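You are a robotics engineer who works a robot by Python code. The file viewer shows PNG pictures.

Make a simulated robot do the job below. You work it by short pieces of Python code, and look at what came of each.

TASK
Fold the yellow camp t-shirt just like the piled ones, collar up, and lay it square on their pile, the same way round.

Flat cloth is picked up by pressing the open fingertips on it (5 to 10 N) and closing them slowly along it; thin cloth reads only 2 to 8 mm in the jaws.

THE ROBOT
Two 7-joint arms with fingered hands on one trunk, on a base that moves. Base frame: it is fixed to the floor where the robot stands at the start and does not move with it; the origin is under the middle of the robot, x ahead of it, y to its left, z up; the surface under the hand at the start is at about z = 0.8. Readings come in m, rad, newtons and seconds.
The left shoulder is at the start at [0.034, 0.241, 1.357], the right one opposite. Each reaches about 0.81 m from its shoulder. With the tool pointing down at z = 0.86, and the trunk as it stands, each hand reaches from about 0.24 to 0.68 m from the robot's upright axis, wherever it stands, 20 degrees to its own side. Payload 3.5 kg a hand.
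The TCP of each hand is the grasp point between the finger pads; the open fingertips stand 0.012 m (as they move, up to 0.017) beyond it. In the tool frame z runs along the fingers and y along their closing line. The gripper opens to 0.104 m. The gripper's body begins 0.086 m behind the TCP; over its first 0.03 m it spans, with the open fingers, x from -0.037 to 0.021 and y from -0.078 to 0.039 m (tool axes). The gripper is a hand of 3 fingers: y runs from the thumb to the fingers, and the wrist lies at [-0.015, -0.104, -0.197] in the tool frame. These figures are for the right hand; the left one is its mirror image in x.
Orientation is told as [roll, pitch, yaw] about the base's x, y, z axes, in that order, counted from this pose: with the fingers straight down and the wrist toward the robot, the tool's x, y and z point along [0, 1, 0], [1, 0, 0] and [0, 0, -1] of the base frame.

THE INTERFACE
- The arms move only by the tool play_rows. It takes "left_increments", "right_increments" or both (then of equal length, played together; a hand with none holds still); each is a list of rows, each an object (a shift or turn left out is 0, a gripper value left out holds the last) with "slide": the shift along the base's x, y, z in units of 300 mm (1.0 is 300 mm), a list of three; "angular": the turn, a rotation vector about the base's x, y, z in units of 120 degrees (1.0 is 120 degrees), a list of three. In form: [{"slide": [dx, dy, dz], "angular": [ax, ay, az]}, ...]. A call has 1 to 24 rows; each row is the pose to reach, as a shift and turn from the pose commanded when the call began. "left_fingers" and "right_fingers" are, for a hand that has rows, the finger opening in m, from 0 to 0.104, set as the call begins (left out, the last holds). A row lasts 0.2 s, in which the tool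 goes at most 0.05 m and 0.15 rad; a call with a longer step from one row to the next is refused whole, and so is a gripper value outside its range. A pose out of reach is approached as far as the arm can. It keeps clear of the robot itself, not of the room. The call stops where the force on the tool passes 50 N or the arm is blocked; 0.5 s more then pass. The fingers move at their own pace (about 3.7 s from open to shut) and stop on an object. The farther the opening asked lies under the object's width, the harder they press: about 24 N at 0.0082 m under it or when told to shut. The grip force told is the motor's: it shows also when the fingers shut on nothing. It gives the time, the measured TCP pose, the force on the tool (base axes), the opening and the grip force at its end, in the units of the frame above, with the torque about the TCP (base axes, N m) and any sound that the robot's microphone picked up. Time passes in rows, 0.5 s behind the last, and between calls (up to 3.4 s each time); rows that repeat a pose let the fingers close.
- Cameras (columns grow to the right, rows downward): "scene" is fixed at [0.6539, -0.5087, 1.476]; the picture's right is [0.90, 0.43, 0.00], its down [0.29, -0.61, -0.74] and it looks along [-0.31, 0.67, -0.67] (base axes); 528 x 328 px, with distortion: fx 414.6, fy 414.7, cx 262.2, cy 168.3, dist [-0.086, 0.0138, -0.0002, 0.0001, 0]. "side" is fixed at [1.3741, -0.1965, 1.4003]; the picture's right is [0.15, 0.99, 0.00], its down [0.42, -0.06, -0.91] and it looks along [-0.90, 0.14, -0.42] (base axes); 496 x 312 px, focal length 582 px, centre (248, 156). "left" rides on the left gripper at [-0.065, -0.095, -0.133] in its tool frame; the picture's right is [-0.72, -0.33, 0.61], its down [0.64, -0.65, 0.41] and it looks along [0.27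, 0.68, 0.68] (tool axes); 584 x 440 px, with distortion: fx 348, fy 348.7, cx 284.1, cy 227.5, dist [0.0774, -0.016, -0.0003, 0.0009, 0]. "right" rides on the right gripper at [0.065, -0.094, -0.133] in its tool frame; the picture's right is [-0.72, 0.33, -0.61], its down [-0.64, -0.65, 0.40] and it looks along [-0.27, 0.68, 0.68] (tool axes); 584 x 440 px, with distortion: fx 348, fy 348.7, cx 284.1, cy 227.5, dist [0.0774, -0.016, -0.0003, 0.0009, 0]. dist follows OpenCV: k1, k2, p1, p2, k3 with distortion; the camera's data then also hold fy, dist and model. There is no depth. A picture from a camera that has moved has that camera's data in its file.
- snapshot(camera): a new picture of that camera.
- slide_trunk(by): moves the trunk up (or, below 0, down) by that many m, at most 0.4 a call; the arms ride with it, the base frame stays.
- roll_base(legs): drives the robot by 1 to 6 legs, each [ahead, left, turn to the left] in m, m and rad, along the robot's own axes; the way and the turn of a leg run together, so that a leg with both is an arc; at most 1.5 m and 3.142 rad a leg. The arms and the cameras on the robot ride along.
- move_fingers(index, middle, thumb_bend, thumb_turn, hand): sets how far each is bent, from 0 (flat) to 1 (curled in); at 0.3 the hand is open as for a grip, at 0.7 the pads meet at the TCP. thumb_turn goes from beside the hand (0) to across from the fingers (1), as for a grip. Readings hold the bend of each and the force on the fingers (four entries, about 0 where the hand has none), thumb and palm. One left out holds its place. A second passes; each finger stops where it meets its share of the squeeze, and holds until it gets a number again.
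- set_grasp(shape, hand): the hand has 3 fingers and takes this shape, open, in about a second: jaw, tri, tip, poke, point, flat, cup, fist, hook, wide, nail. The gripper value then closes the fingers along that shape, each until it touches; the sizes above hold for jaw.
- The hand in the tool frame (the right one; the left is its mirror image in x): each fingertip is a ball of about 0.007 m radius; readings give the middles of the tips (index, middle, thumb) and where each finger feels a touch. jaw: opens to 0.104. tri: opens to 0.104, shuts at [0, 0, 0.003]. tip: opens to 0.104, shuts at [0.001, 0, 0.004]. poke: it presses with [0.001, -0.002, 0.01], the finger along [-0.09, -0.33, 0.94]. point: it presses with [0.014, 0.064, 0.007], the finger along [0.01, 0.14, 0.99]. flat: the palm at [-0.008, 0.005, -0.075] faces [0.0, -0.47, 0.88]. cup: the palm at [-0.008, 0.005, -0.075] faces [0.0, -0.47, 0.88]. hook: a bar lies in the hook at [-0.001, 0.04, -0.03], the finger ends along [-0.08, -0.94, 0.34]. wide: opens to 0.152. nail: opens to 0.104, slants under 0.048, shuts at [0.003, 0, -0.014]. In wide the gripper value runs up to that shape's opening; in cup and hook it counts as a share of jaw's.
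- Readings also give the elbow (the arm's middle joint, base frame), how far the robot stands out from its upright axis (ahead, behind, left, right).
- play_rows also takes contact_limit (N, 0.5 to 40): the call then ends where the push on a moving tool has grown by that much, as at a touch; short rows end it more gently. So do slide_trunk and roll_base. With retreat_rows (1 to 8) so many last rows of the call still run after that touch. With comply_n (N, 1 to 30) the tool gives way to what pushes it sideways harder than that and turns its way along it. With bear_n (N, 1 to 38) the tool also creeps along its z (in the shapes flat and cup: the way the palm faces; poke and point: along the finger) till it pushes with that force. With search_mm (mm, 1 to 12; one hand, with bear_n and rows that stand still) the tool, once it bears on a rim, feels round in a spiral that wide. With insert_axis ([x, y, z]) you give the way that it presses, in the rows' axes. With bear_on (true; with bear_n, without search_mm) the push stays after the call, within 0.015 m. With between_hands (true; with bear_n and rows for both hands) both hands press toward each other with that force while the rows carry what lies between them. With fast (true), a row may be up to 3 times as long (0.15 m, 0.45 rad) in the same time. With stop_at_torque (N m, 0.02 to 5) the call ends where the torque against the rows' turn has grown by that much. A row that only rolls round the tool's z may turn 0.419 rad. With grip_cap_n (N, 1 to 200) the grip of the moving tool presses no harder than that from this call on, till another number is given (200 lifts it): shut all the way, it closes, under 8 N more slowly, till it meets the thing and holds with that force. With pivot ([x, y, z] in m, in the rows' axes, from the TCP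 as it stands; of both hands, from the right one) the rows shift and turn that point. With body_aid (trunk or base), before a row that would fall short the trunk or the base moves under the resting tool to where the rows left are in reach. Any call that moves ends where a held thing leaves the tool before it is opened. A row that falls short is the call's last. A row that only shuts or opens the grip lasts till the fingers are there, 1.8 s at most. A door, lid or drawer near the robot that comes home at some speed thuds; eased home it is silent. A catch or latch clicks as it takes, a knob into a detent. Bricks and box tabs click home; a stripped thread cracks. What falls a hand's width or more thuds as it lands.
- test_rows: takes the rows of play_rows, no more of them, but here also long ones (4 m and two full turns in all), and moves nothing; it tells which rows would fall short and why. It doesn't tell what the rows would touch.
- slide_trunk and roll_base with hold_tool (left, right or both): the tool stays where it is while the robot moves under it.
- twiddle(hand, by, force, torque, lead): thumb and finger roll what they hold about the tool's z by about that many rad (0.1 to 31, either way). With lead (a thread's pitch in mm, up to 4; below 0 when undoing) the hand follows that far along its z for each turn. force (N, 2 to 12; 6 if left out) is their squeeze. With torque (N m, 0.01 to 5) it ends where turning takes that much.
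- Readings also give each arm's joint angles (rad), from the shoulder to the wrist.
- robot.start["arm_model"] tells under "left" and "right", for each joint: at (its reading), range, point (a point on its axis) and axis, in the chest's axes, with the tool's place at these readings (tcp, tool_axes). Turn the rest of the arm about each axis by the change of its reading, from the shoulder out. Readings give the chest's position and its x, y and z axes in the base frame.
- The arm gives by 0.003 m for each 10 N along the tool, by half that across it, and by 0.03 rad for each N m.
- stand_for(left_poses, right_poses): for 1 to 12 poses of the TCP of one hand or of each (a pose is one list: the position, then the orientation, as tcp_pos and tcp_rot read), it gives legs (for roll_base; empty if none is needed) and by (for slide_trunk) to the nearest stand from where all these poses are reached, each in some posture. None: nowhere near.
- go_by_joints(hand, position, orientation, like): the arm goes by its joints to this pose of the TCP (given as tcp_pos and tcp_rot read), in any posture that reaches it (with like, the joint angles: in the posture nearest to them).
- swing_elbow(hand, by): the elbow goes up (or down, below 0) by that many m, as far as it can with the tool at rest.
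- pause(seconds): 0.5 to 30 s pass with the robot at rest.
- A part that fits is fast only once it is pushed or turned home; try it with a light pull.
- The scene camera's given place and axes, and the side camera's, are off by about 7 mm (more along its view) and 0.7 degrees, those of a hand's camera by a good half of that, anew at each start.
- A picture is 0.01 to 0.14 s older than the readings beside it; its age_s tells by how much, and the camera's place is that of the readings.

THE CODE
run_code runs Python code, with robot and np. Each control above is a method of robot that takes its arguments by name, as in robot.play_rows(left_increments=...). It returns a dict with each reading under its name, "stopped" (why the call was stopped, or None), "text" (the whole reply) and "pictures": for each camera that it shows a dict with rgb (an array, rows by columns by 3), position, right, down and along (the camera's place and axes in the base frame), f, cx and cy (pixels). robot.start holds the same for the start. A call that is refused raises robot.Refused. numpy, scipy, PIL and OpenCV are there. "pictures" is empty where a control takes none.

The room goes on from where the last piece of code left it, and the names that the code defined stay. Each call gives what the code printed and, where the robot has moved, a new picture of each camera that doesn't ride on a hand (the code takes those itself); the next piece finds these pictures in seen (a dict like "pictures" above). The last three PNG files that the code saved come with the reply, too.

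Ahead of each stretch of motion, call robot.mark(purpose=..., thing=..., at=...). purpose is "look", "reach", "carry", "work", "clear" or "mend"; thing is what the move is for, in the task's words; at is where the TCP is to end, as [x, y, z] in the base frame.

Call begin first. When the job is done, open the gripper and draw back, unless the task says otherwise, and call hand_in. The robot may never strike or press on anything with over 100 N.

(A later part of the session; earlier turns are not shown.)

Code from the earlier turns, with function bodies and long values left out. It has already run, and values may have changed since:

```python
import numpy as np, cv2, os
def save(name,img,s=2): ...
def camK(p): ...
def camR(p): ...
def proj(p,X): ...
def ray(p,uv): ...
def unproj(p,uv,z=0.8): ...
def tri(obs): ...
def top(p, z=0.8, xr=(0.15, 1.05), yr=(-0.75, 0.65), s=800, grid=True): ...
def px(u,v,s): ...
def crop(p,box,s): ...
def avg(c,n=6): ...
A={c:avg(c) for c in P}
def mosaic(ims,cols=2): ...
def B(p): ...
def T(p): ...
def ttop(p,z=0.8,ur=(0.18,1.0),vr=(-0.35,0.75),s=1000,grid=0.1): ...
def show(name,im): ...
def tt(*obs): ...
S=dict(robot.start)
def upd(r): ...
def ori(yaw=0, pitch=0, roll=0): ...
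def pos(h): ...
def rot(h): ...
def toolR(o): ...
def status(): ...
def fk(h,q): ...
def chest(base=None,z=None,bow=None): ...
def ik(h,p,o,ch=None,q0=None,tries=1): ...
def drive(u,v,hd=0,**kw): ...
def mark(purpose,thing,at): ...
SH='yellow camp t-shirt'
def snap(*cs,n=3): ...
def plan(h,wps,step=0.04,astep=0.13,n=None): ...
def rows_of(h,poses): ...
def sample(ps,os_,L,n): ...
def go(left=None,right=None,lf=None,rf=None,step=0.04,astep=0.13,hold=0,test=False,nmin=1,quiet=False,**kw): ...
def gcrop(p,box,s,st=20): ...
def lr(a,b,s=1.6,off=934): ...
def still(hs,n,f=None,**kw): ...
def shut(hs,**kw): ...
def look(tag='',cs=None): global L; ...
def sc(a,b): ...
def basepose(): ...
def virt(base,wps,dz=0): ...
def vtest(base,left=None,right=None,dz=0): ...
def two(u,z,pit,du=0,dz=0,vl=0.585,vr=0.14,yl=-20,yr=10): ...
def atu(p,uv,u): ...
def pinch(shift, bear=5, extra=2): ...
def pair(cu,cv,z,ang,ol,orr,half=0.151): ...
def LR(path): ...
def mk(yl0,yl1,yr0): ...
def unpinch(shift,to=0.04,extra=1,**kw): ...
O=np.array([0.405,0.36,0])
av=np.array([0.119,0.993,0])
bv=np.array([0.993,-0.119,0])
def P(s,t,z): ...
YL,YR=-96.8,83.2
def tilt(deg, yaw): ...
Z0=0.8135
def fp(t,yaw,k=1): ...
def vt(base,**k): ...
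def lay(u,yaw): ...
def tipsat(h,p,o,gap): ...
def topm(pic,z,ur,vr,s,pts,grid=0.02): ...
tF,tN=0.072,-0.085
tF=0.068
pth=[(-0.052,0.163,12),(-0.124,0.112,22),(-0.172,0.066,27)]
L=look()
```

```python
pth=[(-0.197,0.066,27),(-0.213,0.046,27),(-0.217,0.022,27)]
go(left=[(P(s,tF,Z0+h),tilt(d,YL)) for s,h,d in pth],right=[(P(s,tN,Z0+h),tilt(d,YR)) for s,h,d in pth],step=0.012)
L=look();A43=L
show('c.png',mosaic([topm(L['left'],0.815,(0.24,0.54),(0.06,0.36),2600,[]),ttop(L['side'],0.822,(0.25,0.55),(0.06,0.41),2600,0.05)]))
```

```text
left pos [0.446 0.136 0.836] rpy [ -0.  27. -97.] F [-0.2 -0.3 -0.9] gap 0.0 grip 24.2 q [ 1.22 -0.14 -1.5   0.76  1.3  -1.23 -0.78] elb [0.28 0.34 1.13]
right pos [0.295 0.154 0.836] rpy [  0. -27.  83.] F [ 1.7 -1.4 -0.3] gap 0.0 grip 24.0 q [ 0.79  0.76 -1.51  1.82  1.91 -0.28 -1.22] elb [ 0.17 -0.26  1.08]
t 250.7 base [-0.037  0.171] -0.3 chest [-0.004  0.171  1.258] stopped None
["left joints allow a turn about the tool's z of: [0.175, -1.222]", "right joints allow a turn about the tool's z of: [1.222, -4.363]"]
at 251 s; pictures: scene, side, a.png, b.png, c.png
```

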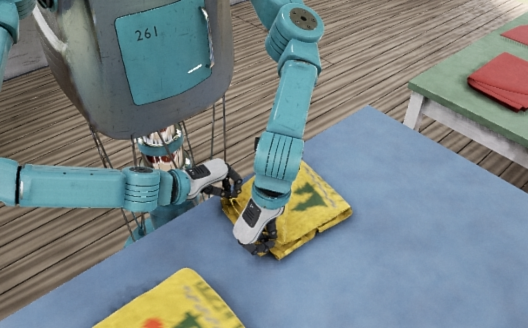

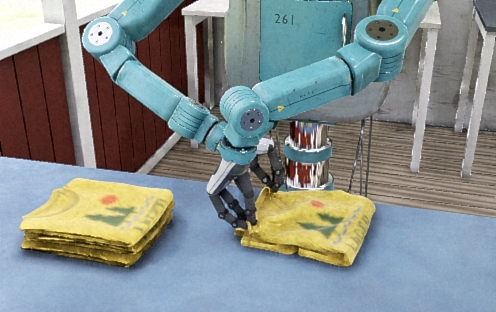

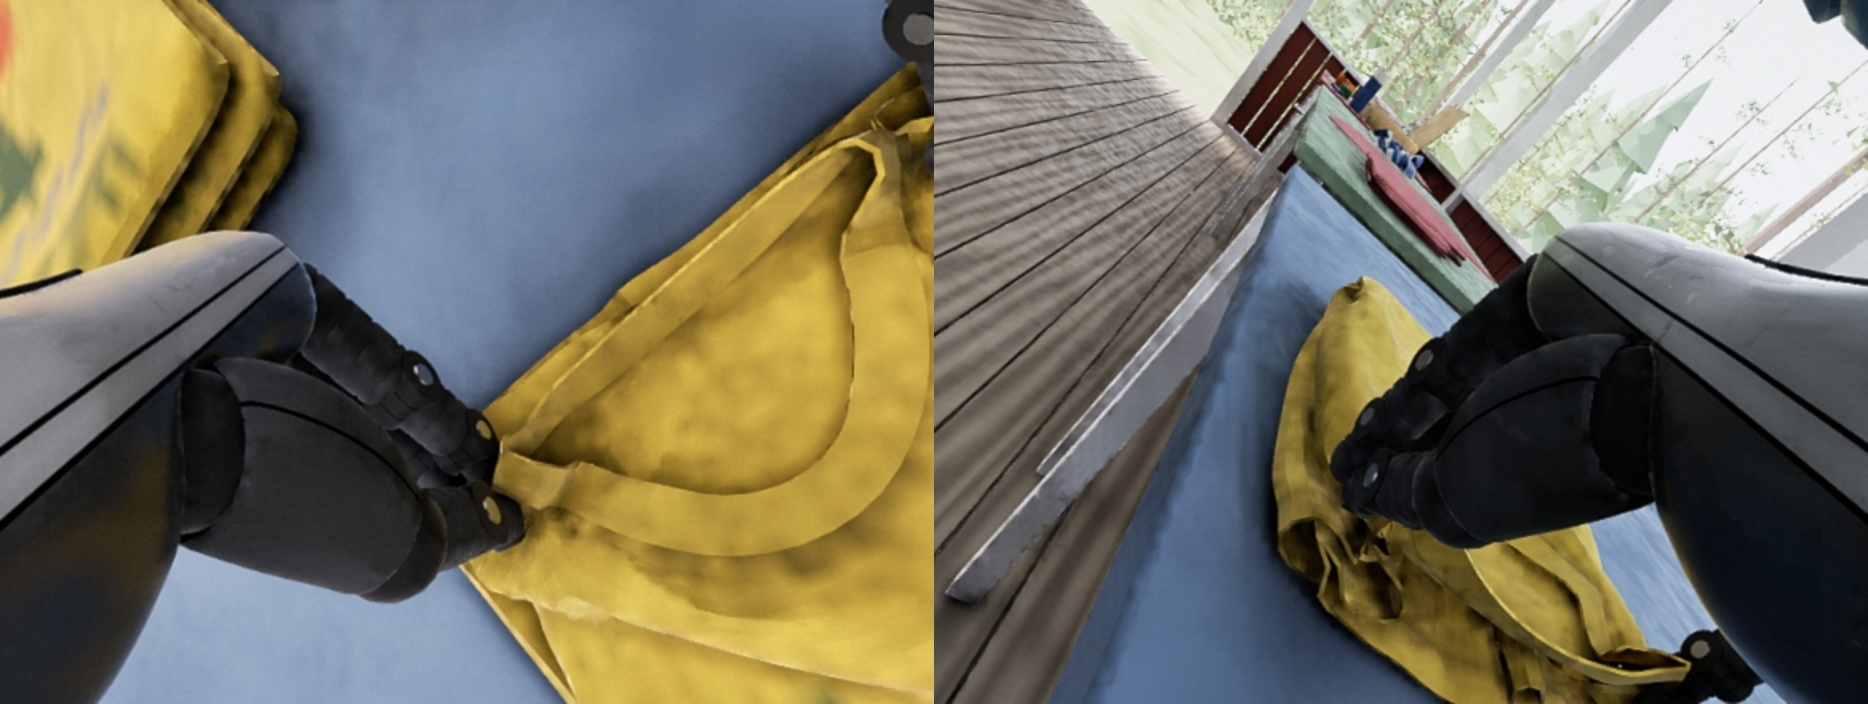

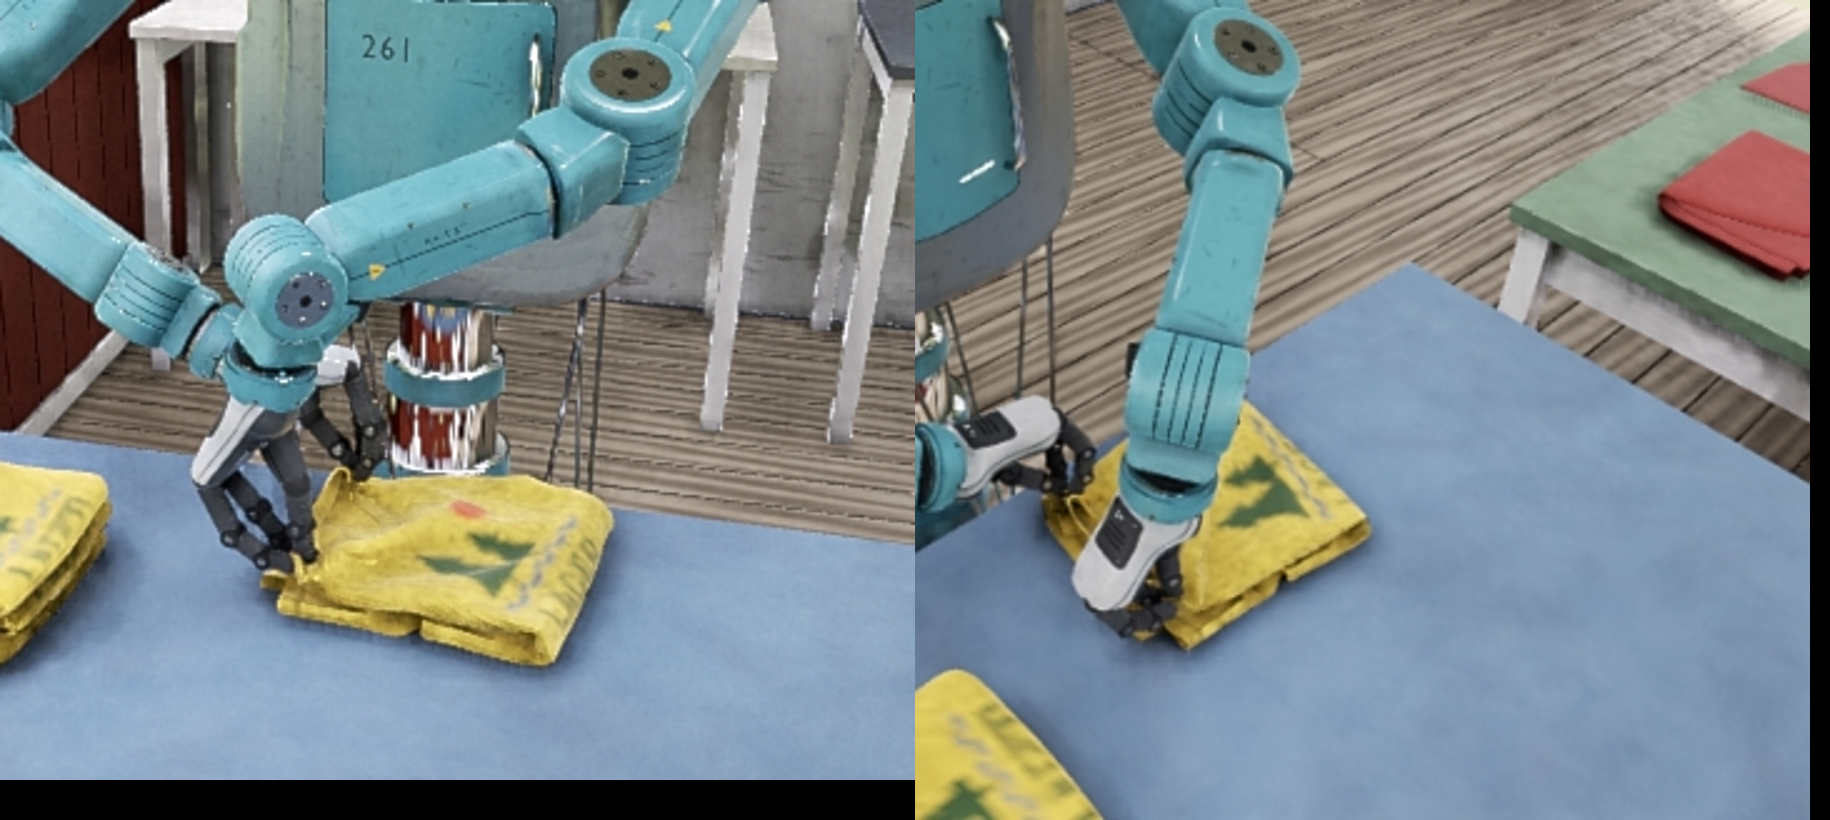

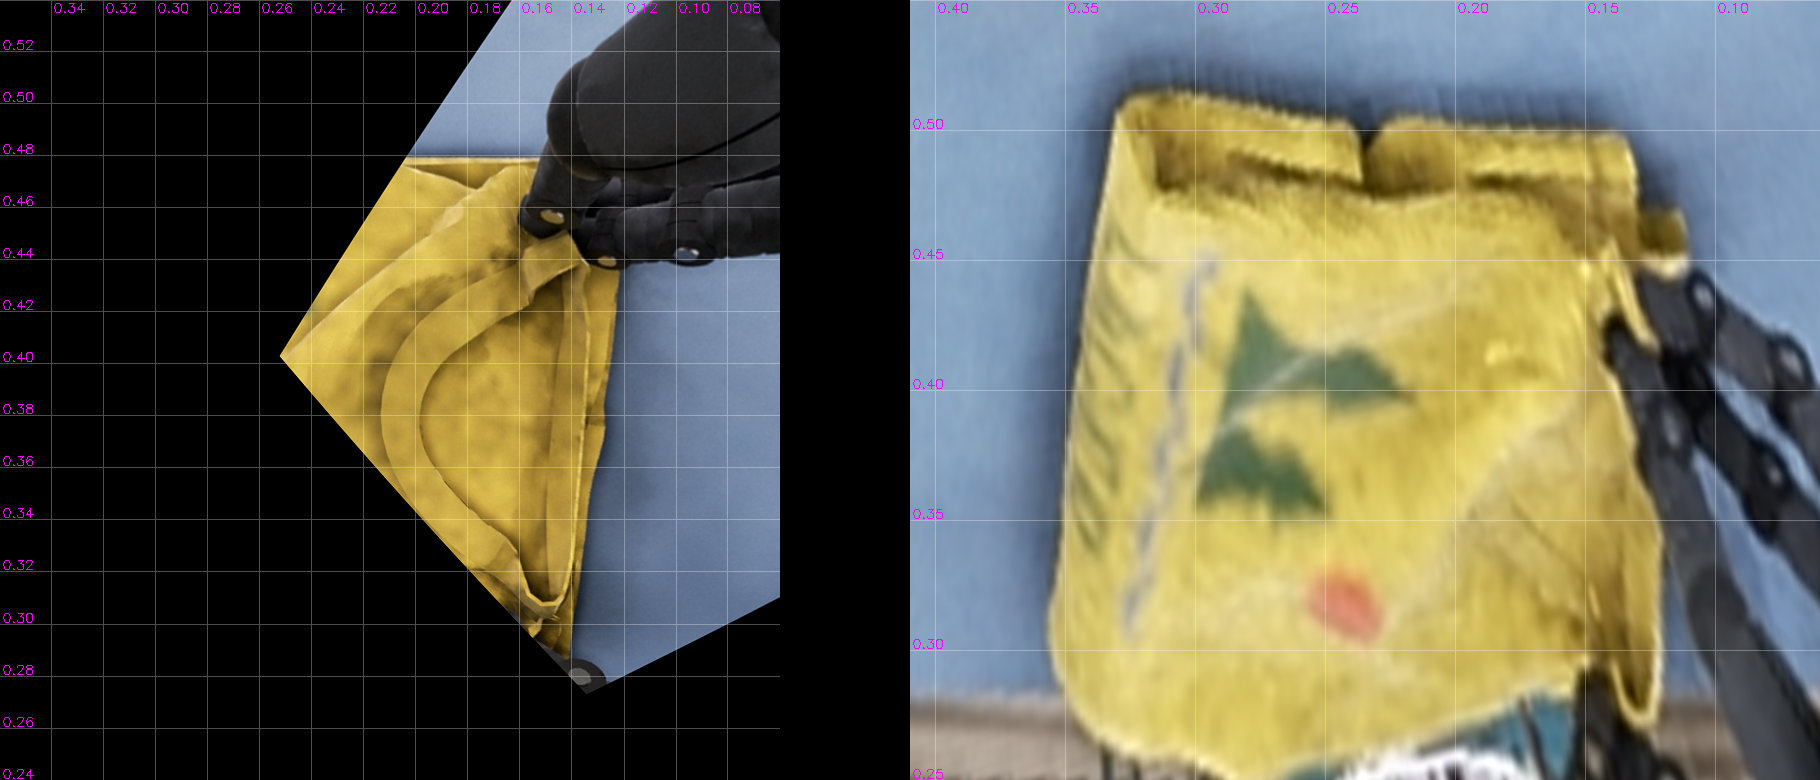

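```python
mark('clear',SH,P(-0.224,tF,0.846))
pth=[(-0.218,0.838,25),(-0.221,0.842,19),(-0.224,0.846,10)]
go(left=[(P(s,tF,z),tilt(d,YL)) for s,z,d in pth],right=[(P(s,tN,z),tilt(d,YR)) for s,z,d in pth],lf=0.048,rf=0.048,nmin=10)
L=look();A44=L
pts=list(tipsat('left',P(-0.224,tF,Z0+0.003),tilt(8,YL),0.048))+list(tipsat('right',P(-0.224,tN,Z0+0.003),tilt(8,YR),0.048))
show('c.png',mosaic([topm(L['left'],0.81,(0.24,0.52),(0.06,0.30),2800,pts),topm(L['right'],0.81,(0.24,0.52),(0.06,0.30),2800,pts)]))
```

```text
left pos [0.447 0.13  0.846] rpy [ -0.  10. -97.] F [ 0.1 -0.3 -0.6] gap 0.0481 grip 0.0 q [ 1.14  0.05 -1.35  0.98  1.4  -1.11 -0.89] elb [0.28 0.4  1.11]
right pos [0.294 0.148 0.846] rpy [ -0. -10.  83.] F [ 0.3 -0.9 -0.4] gap 0.0479 grip 0.1 q [ 1.05  0.7  -1.69  1.96  1.06 -0.49 -0.18] elb [ 0.22 -0.24  1.11]
t 253.2 base [-0.037  0.171] -0.3 chest [-0.003  0.171  1.258] stopped None
["left joints allow a turn about the tool's z of: [0.349, -1.222]", "right joints allow a turn about the tool's z of: [2.269, -4.189]"]
at 253 s; pictures: scene, side, a.png, b.png, c.png
```

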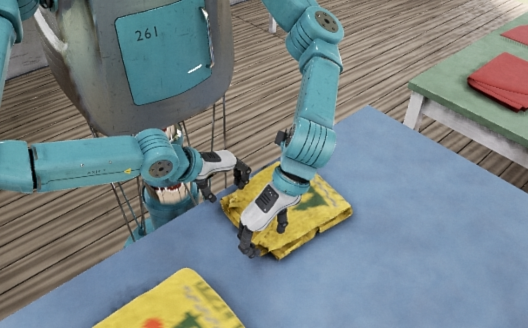

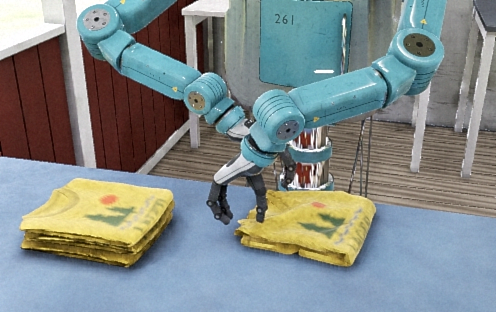

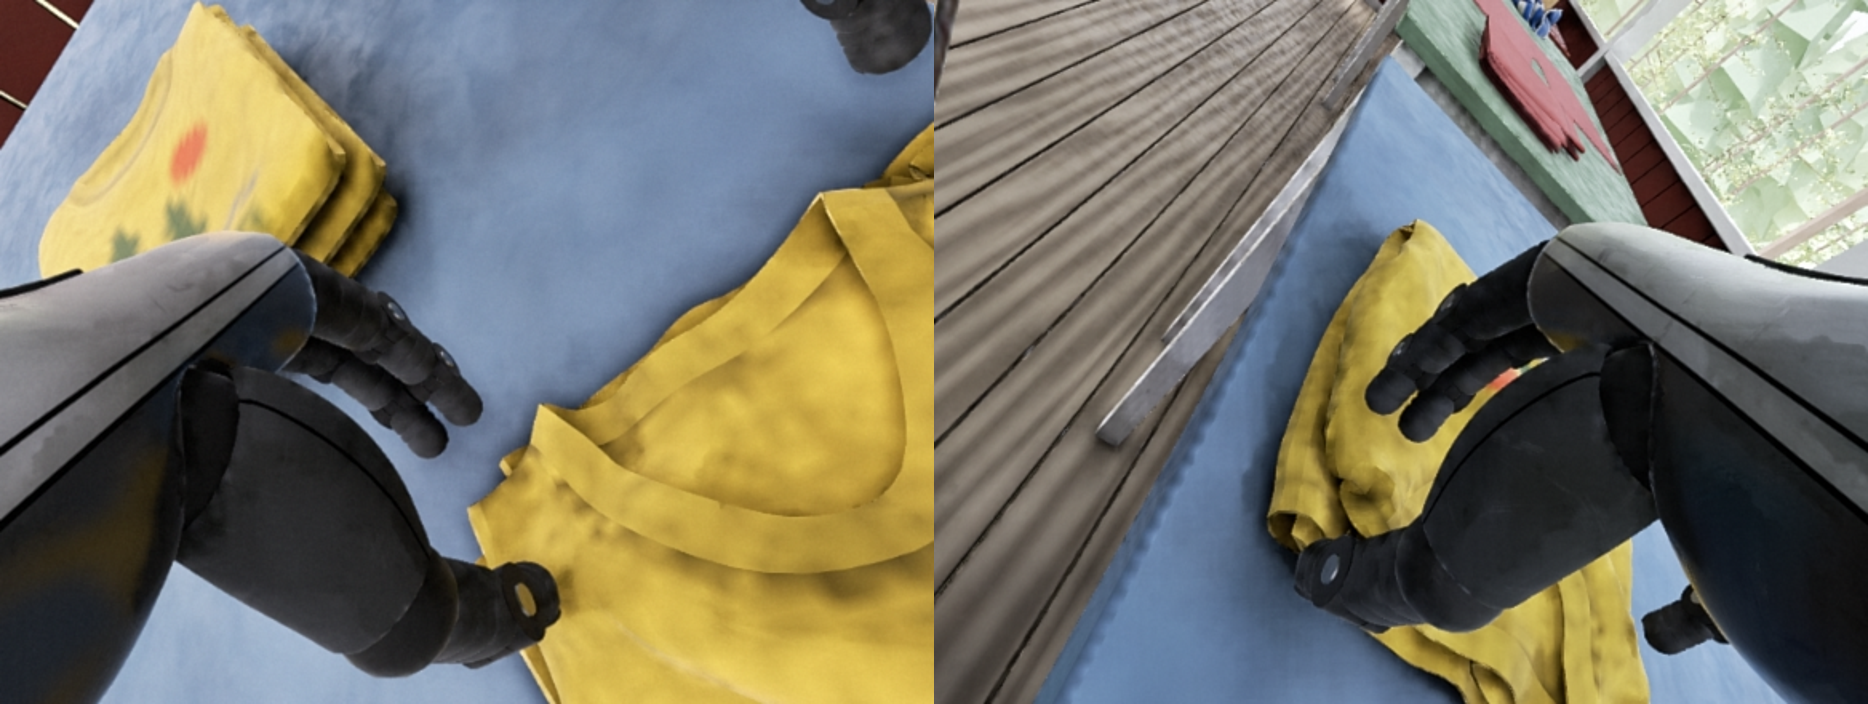

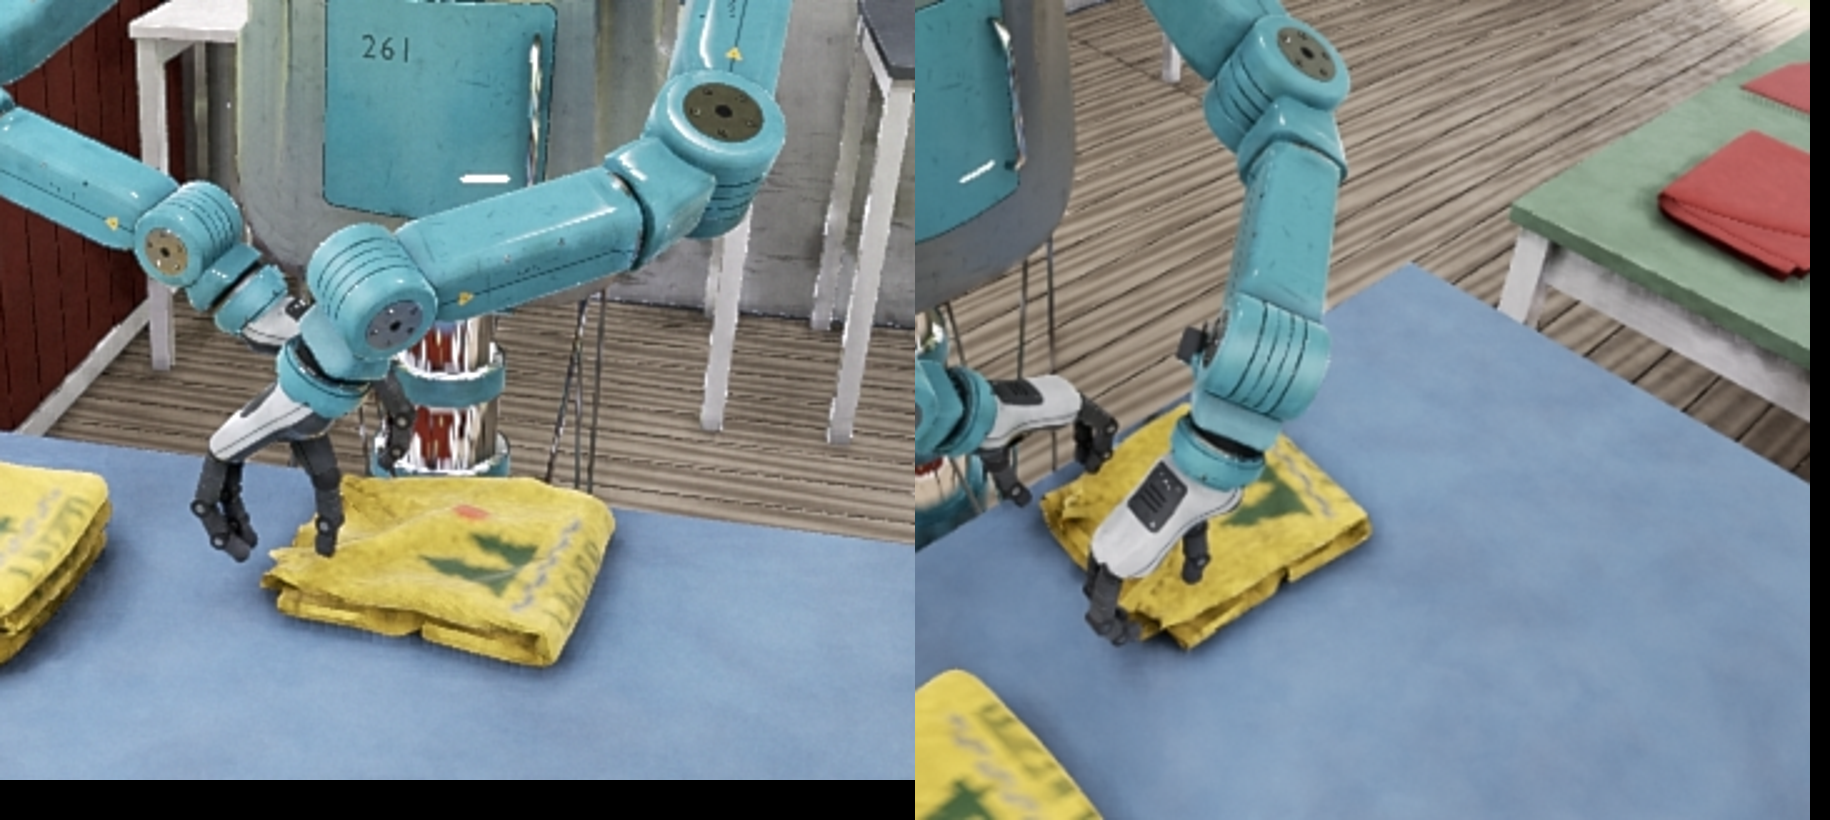

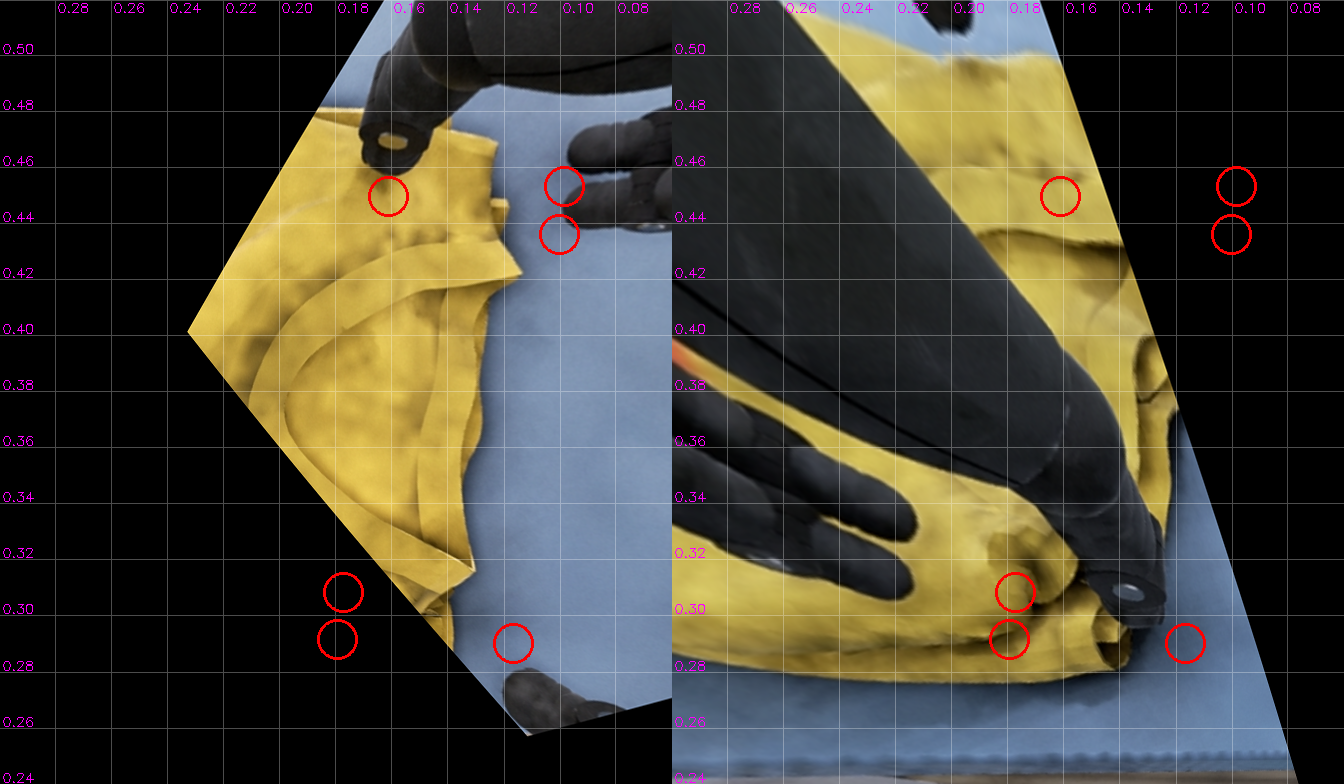

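```python
show('a.png',mosaic([gcrop(L['right'],(180,230,380,440),4.2,20),gcrop(L['left'],(440,40,584,220),4.9,20)]))
show('b.png',mosaic([gcrop(L['scene'],(205,160,365,275),7,20),gcrop(L['side'],(225,170,385,280),7,20)]))
show('c.png',gcrop(L['left'],(270,220,420,440),4.2,20))
```

```text
at 253 s; pictures: a.png, c.png
```

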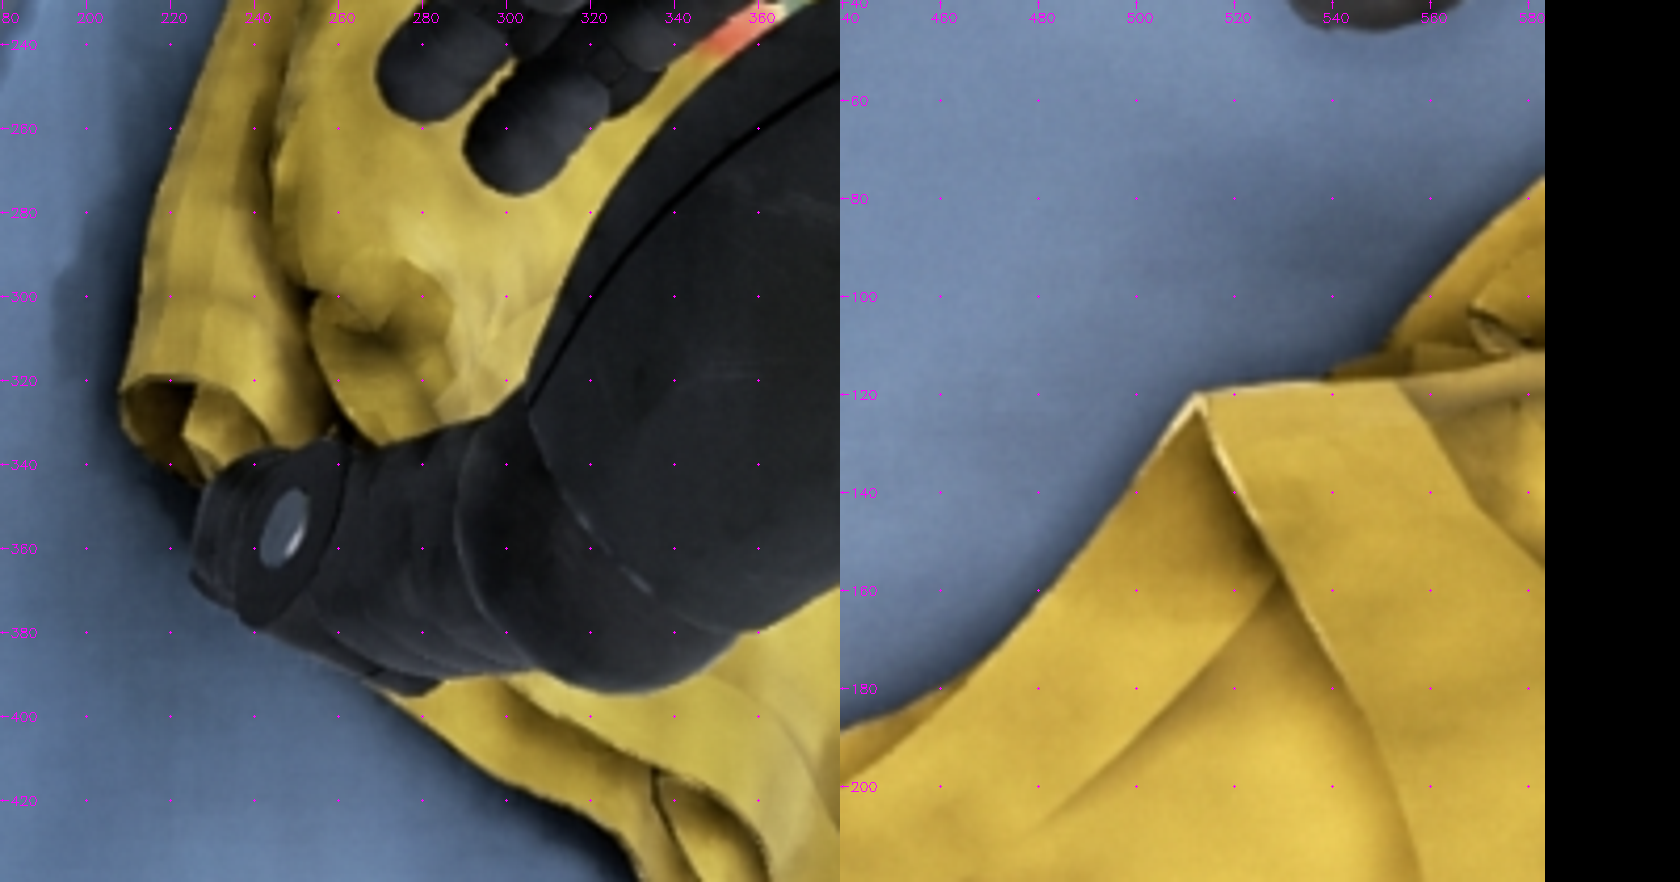

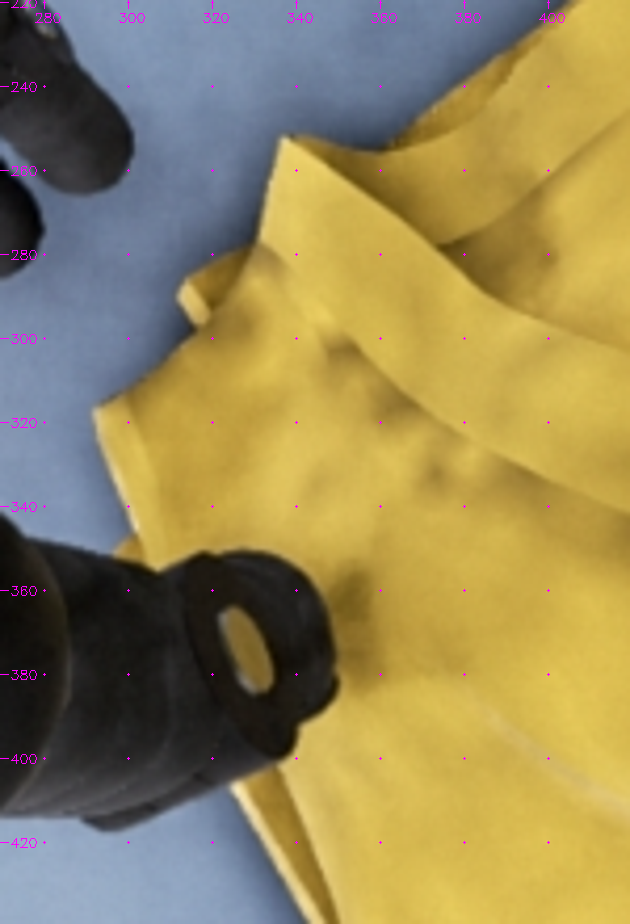

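```python
show('a.png',gcrop(L['scene'],(205,160,365,275),8,20))
show('b.png',gcrop(L['side'],(225,170,385,280),8,20))
for nm,pic,uv,z in [('hem near loop R','right',(208,322),0.812),('hem near bottom','right',(222,341),0.804),('near shoulder curl','right',(262,322),0.822),('near top edge','right',(245,270),0.822),('collar tip near','left',(513,121),0.822),('collar tip far','left',(337,252),0.822),('far shoulder','left',(292,317),0.822),('hem far back','left',(312,289),0.808),('hem near L','left',(584,76),0.804),('hem near L2','left',(550,108),0.804)]:
    q=T(unproj(L[pic],uv,z));q=np.ravel(q);print(nm,q.round(3),'s,t',round(av@(q-O),3),round(bv@(q-O),3))
```

```text
hem near loop R [0.28  0.141 0.812] s,t -0.232 -0.098
hem near bottom [0.294 0.141 0.804] s,t -0.231 -0.084
near shoulder curl [0.305 0.151 0.822] s,t -0.22 -0.074
near top edge [0.287 0.176 0.822] s,t -0.197 -0.096
collar tip near [0.321 0.136 0.822] s,t -0.232 -0.057
collar tip far [0.42  0.12  0.822] s,t -0.237 0.044
far shoulder [0.464 0.128 0.822] s,t -0.224 0.086
hem far back [0.449 0.118 0.808] s,t -0.235 0.072
hem near L [0.284 0.136 0.804] s,t -0.237 -0.094
hem near L2 [0.302 0.136 0.804] s,t -0.234 -0.076
at 253 s; pictures: a.png, b.png
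```

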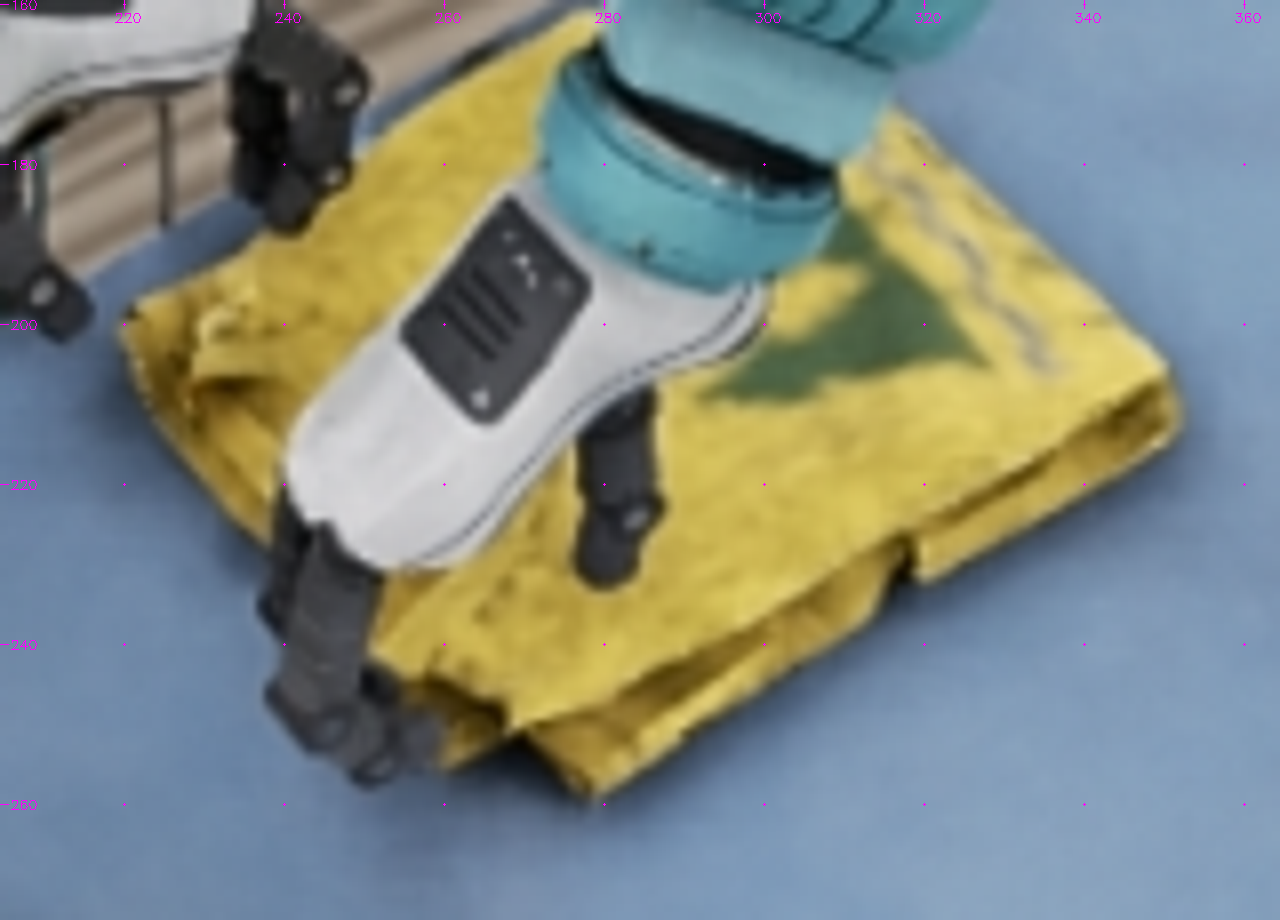

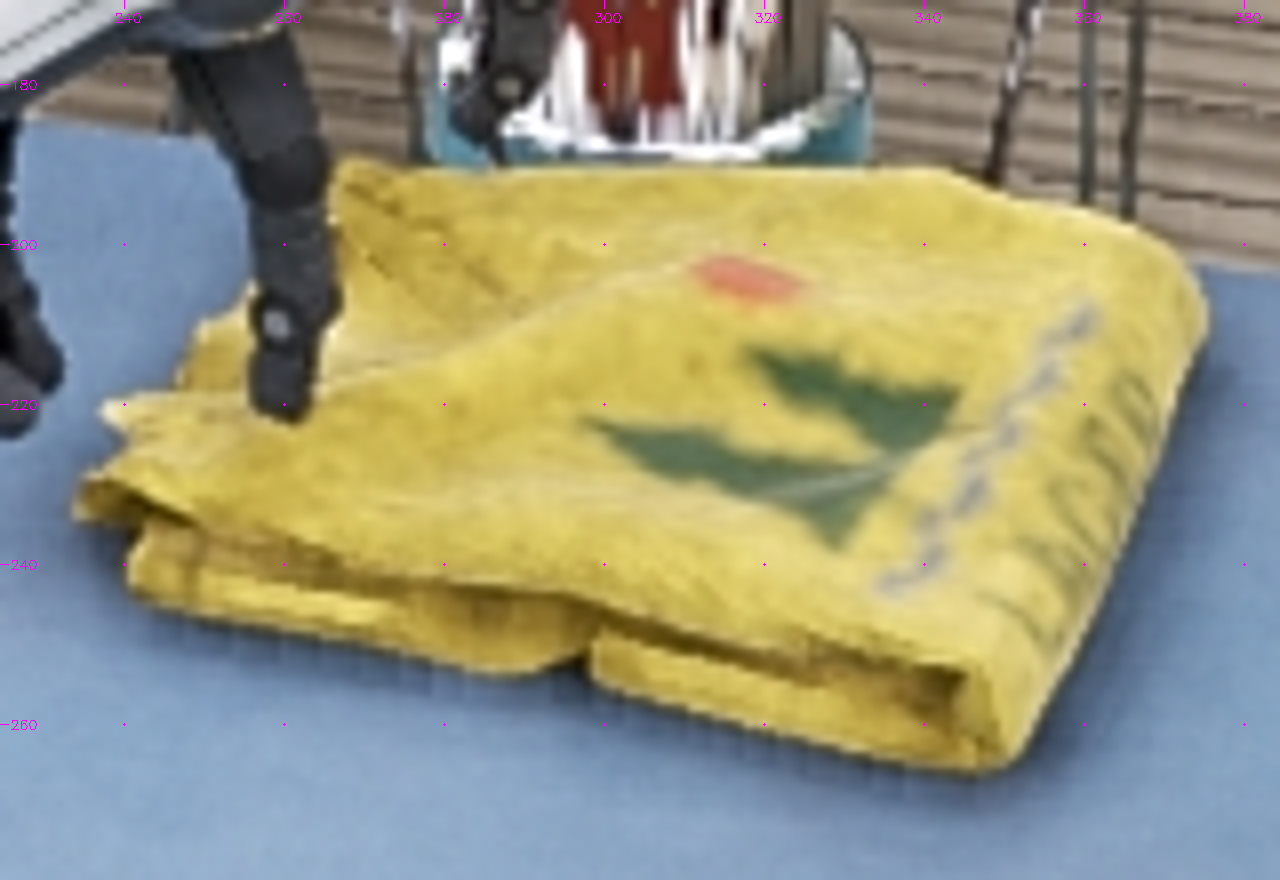

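```python
tF,tN=0.061,-0.075
mark('reach',SH,P(-0.221,tF,0.818))
go(left=[(P(-0.222,tF,0.836),tilt(8,YL)),(P(-0.221,tF,0.8185),tilt(8,YL))],right=[(P(-0.221,tN,0.836),tilt(8,YR)),(P(-0.220,tN,0.8185),tilt(8,YR))],step=0.008)
still(['left','right'],3,bear_n=7)
for h in('left','right'):print(h,pos(h).round(4),S[h+'_finger forces'])
L=look()
```

```text
left pos [0.439 0.133 0.819] rpy [  0.   8. -97.] F [ 0.1 -0.1 -0.2] gap 0.0481 grip 0.1 q [ 1.08  0.06 -1.34  0.96  1.4  -1.05 -0.94] elb [0.27 0.4  1.1 ]
right pos [0.304 0.15  0.818] rpy [ 0. -8. 83.] F [ 0.2 -1.   0.8] gap 0.0481 grip 0.1 q [ 1.04  0.64 -1.71  1.84  1.11 -0.47 -0.24] elb [ 0.22 -0.23  1.1 ]
t 254.4 base [-0.037  0.171] -0.3 chest [-0.004  0.171  1.258] stopped None
["left joints allow a turn about the tool's z of: [0.349, -1.222]", "right joints allow a turn about the tool's z of: [2.269, -1.745]"]
left [0.4394 0.1323 0.8161] [4.1, 1.9, 0.0, 0.0, 0.0, 0.0]
right [0.3044 0.1502 0.8167] [0.1, 0.0, 0.0, 0.0, 6.2, 0.0]
at 256 s; pictures: scene, side, a.png, b.png
```

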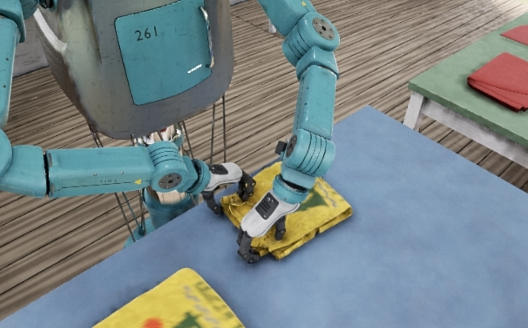

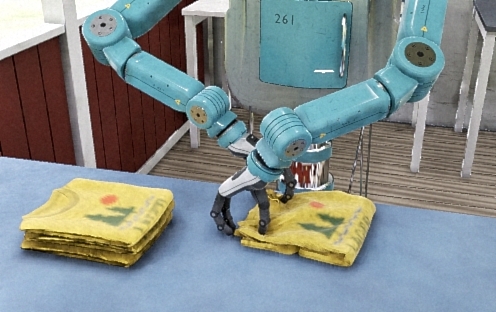

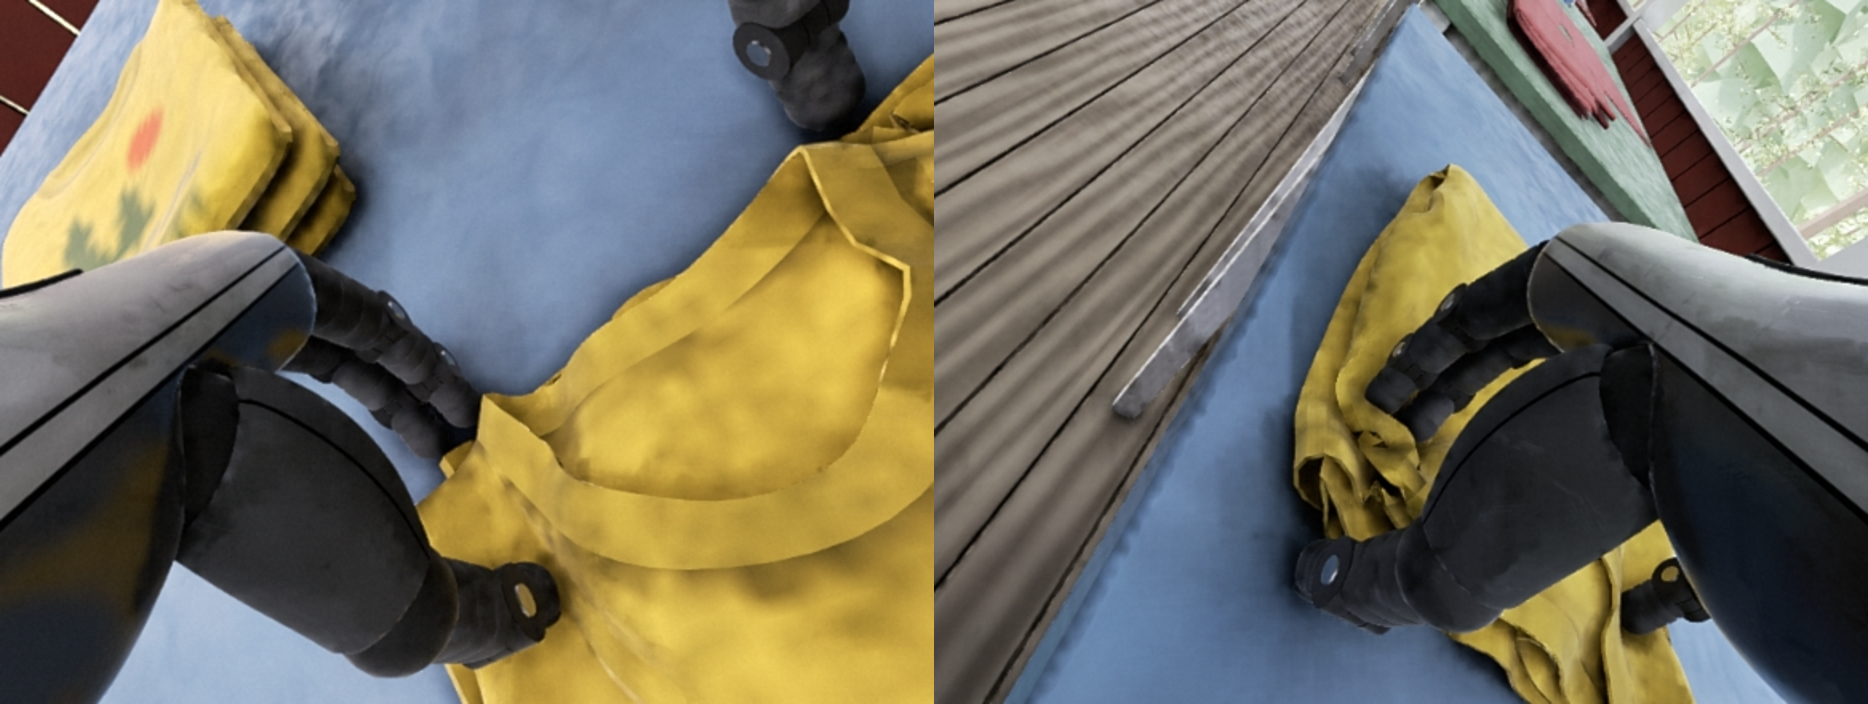

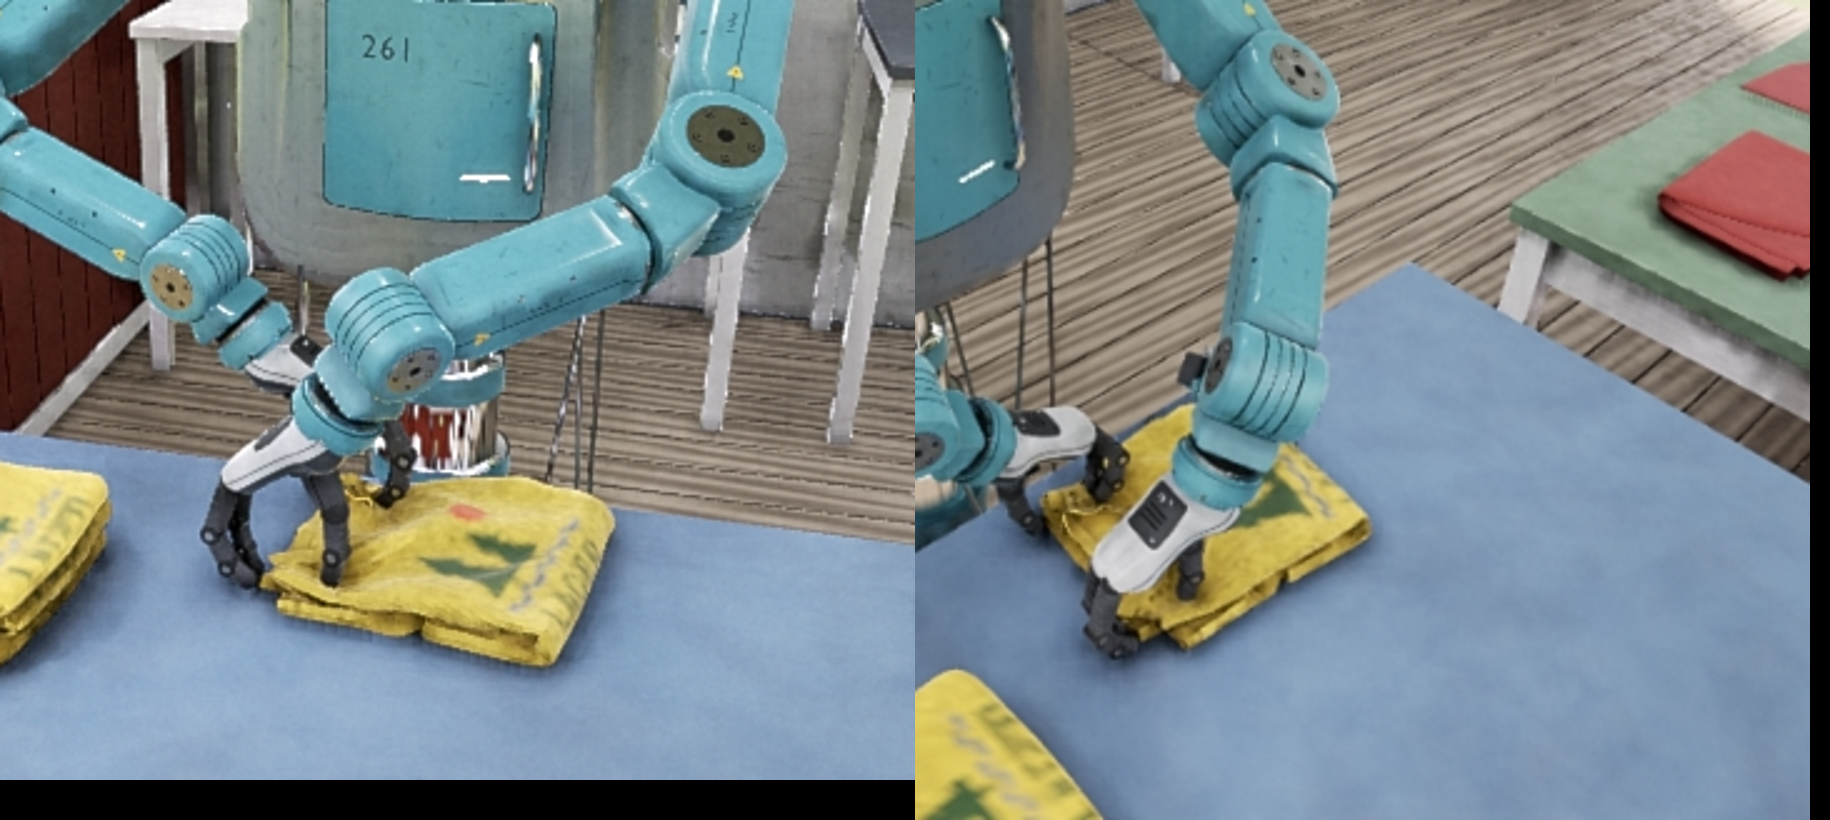

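```python
pinch({'left':0.020*av,'right':0.020*av},bear=7)
L0=snap()
mark('carry',SH,[0.565,-0.215,0.89])
pth=[(-0.196,0.835,6),(-0.18,0.868,2)]
go(left=[(P(s,tF,z),tilt(d,YL)) for s,z,d in pth],right=[(P(s,tN,z),tilt(d,YR)) for s,z,d in pth],step=0.012,hold=1)
L=look();A45=L
show('c.png',mosaic([crop(L0['left'],(200,0,584,440),2),crop(L0['right'],(150,100,534,440),2)]))
```

```text
left pos [0.441 0.151 0.816] rpy [  0.   8. -97.] F [-0.9 -1.2  6.9] gap 0.0 grip 24.2 q [ 1.07  0.11 -1.33  1.    1.41 -1.06 -0.96] elb [0.27 0.42 1.09]
right pos [0.307 0.172 0.817] rpy [-0. -8. 83.] F [ 0.6 -0.5  7.4] gap 0.0025 grip 24.5 q [ 1.03  0.58 -1.69  1.8   1.07 -0.49 -0.2 ] elb [ 0.23 -0.21  1.1 ]
t 258.9 base [-0.037  0.171] -0.3 chest [-0.005  0.171  1.258] stopped None
left pos [0.444 0.176 0.865] rpy [ -0.   2. -97.] F [-0.2  0.4 -0.9] gap 0.0 grip 24.1 q [ 1.08  0.27 -1.24  1.2   1.49 -1.11 -0.96] elb [0.27 0.46 1.1 ]
right pos [0.309 0.188 0.864] rpy [ 0. -2. 83.] F [ 0.3 -0.9  0.2] gap 0.0005 grip 23.9 q [ 1.12  0.51 -1.63  1.9   1.02 -0.76 -0.01] elb [ 0.25 -0.19  1.11]
t 260.6 base [-0.037  0.171] -0.3 chest [-0.003  0.171  1.258] stopped None
["left joints allow a turn about the tool's z of: [0.698, -1.222]", "right joints allow a turn about the tool's z of: [1.92, -1.745]"]
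at 261 s; pictures: scene, side, a.png, b.png, c.png
```

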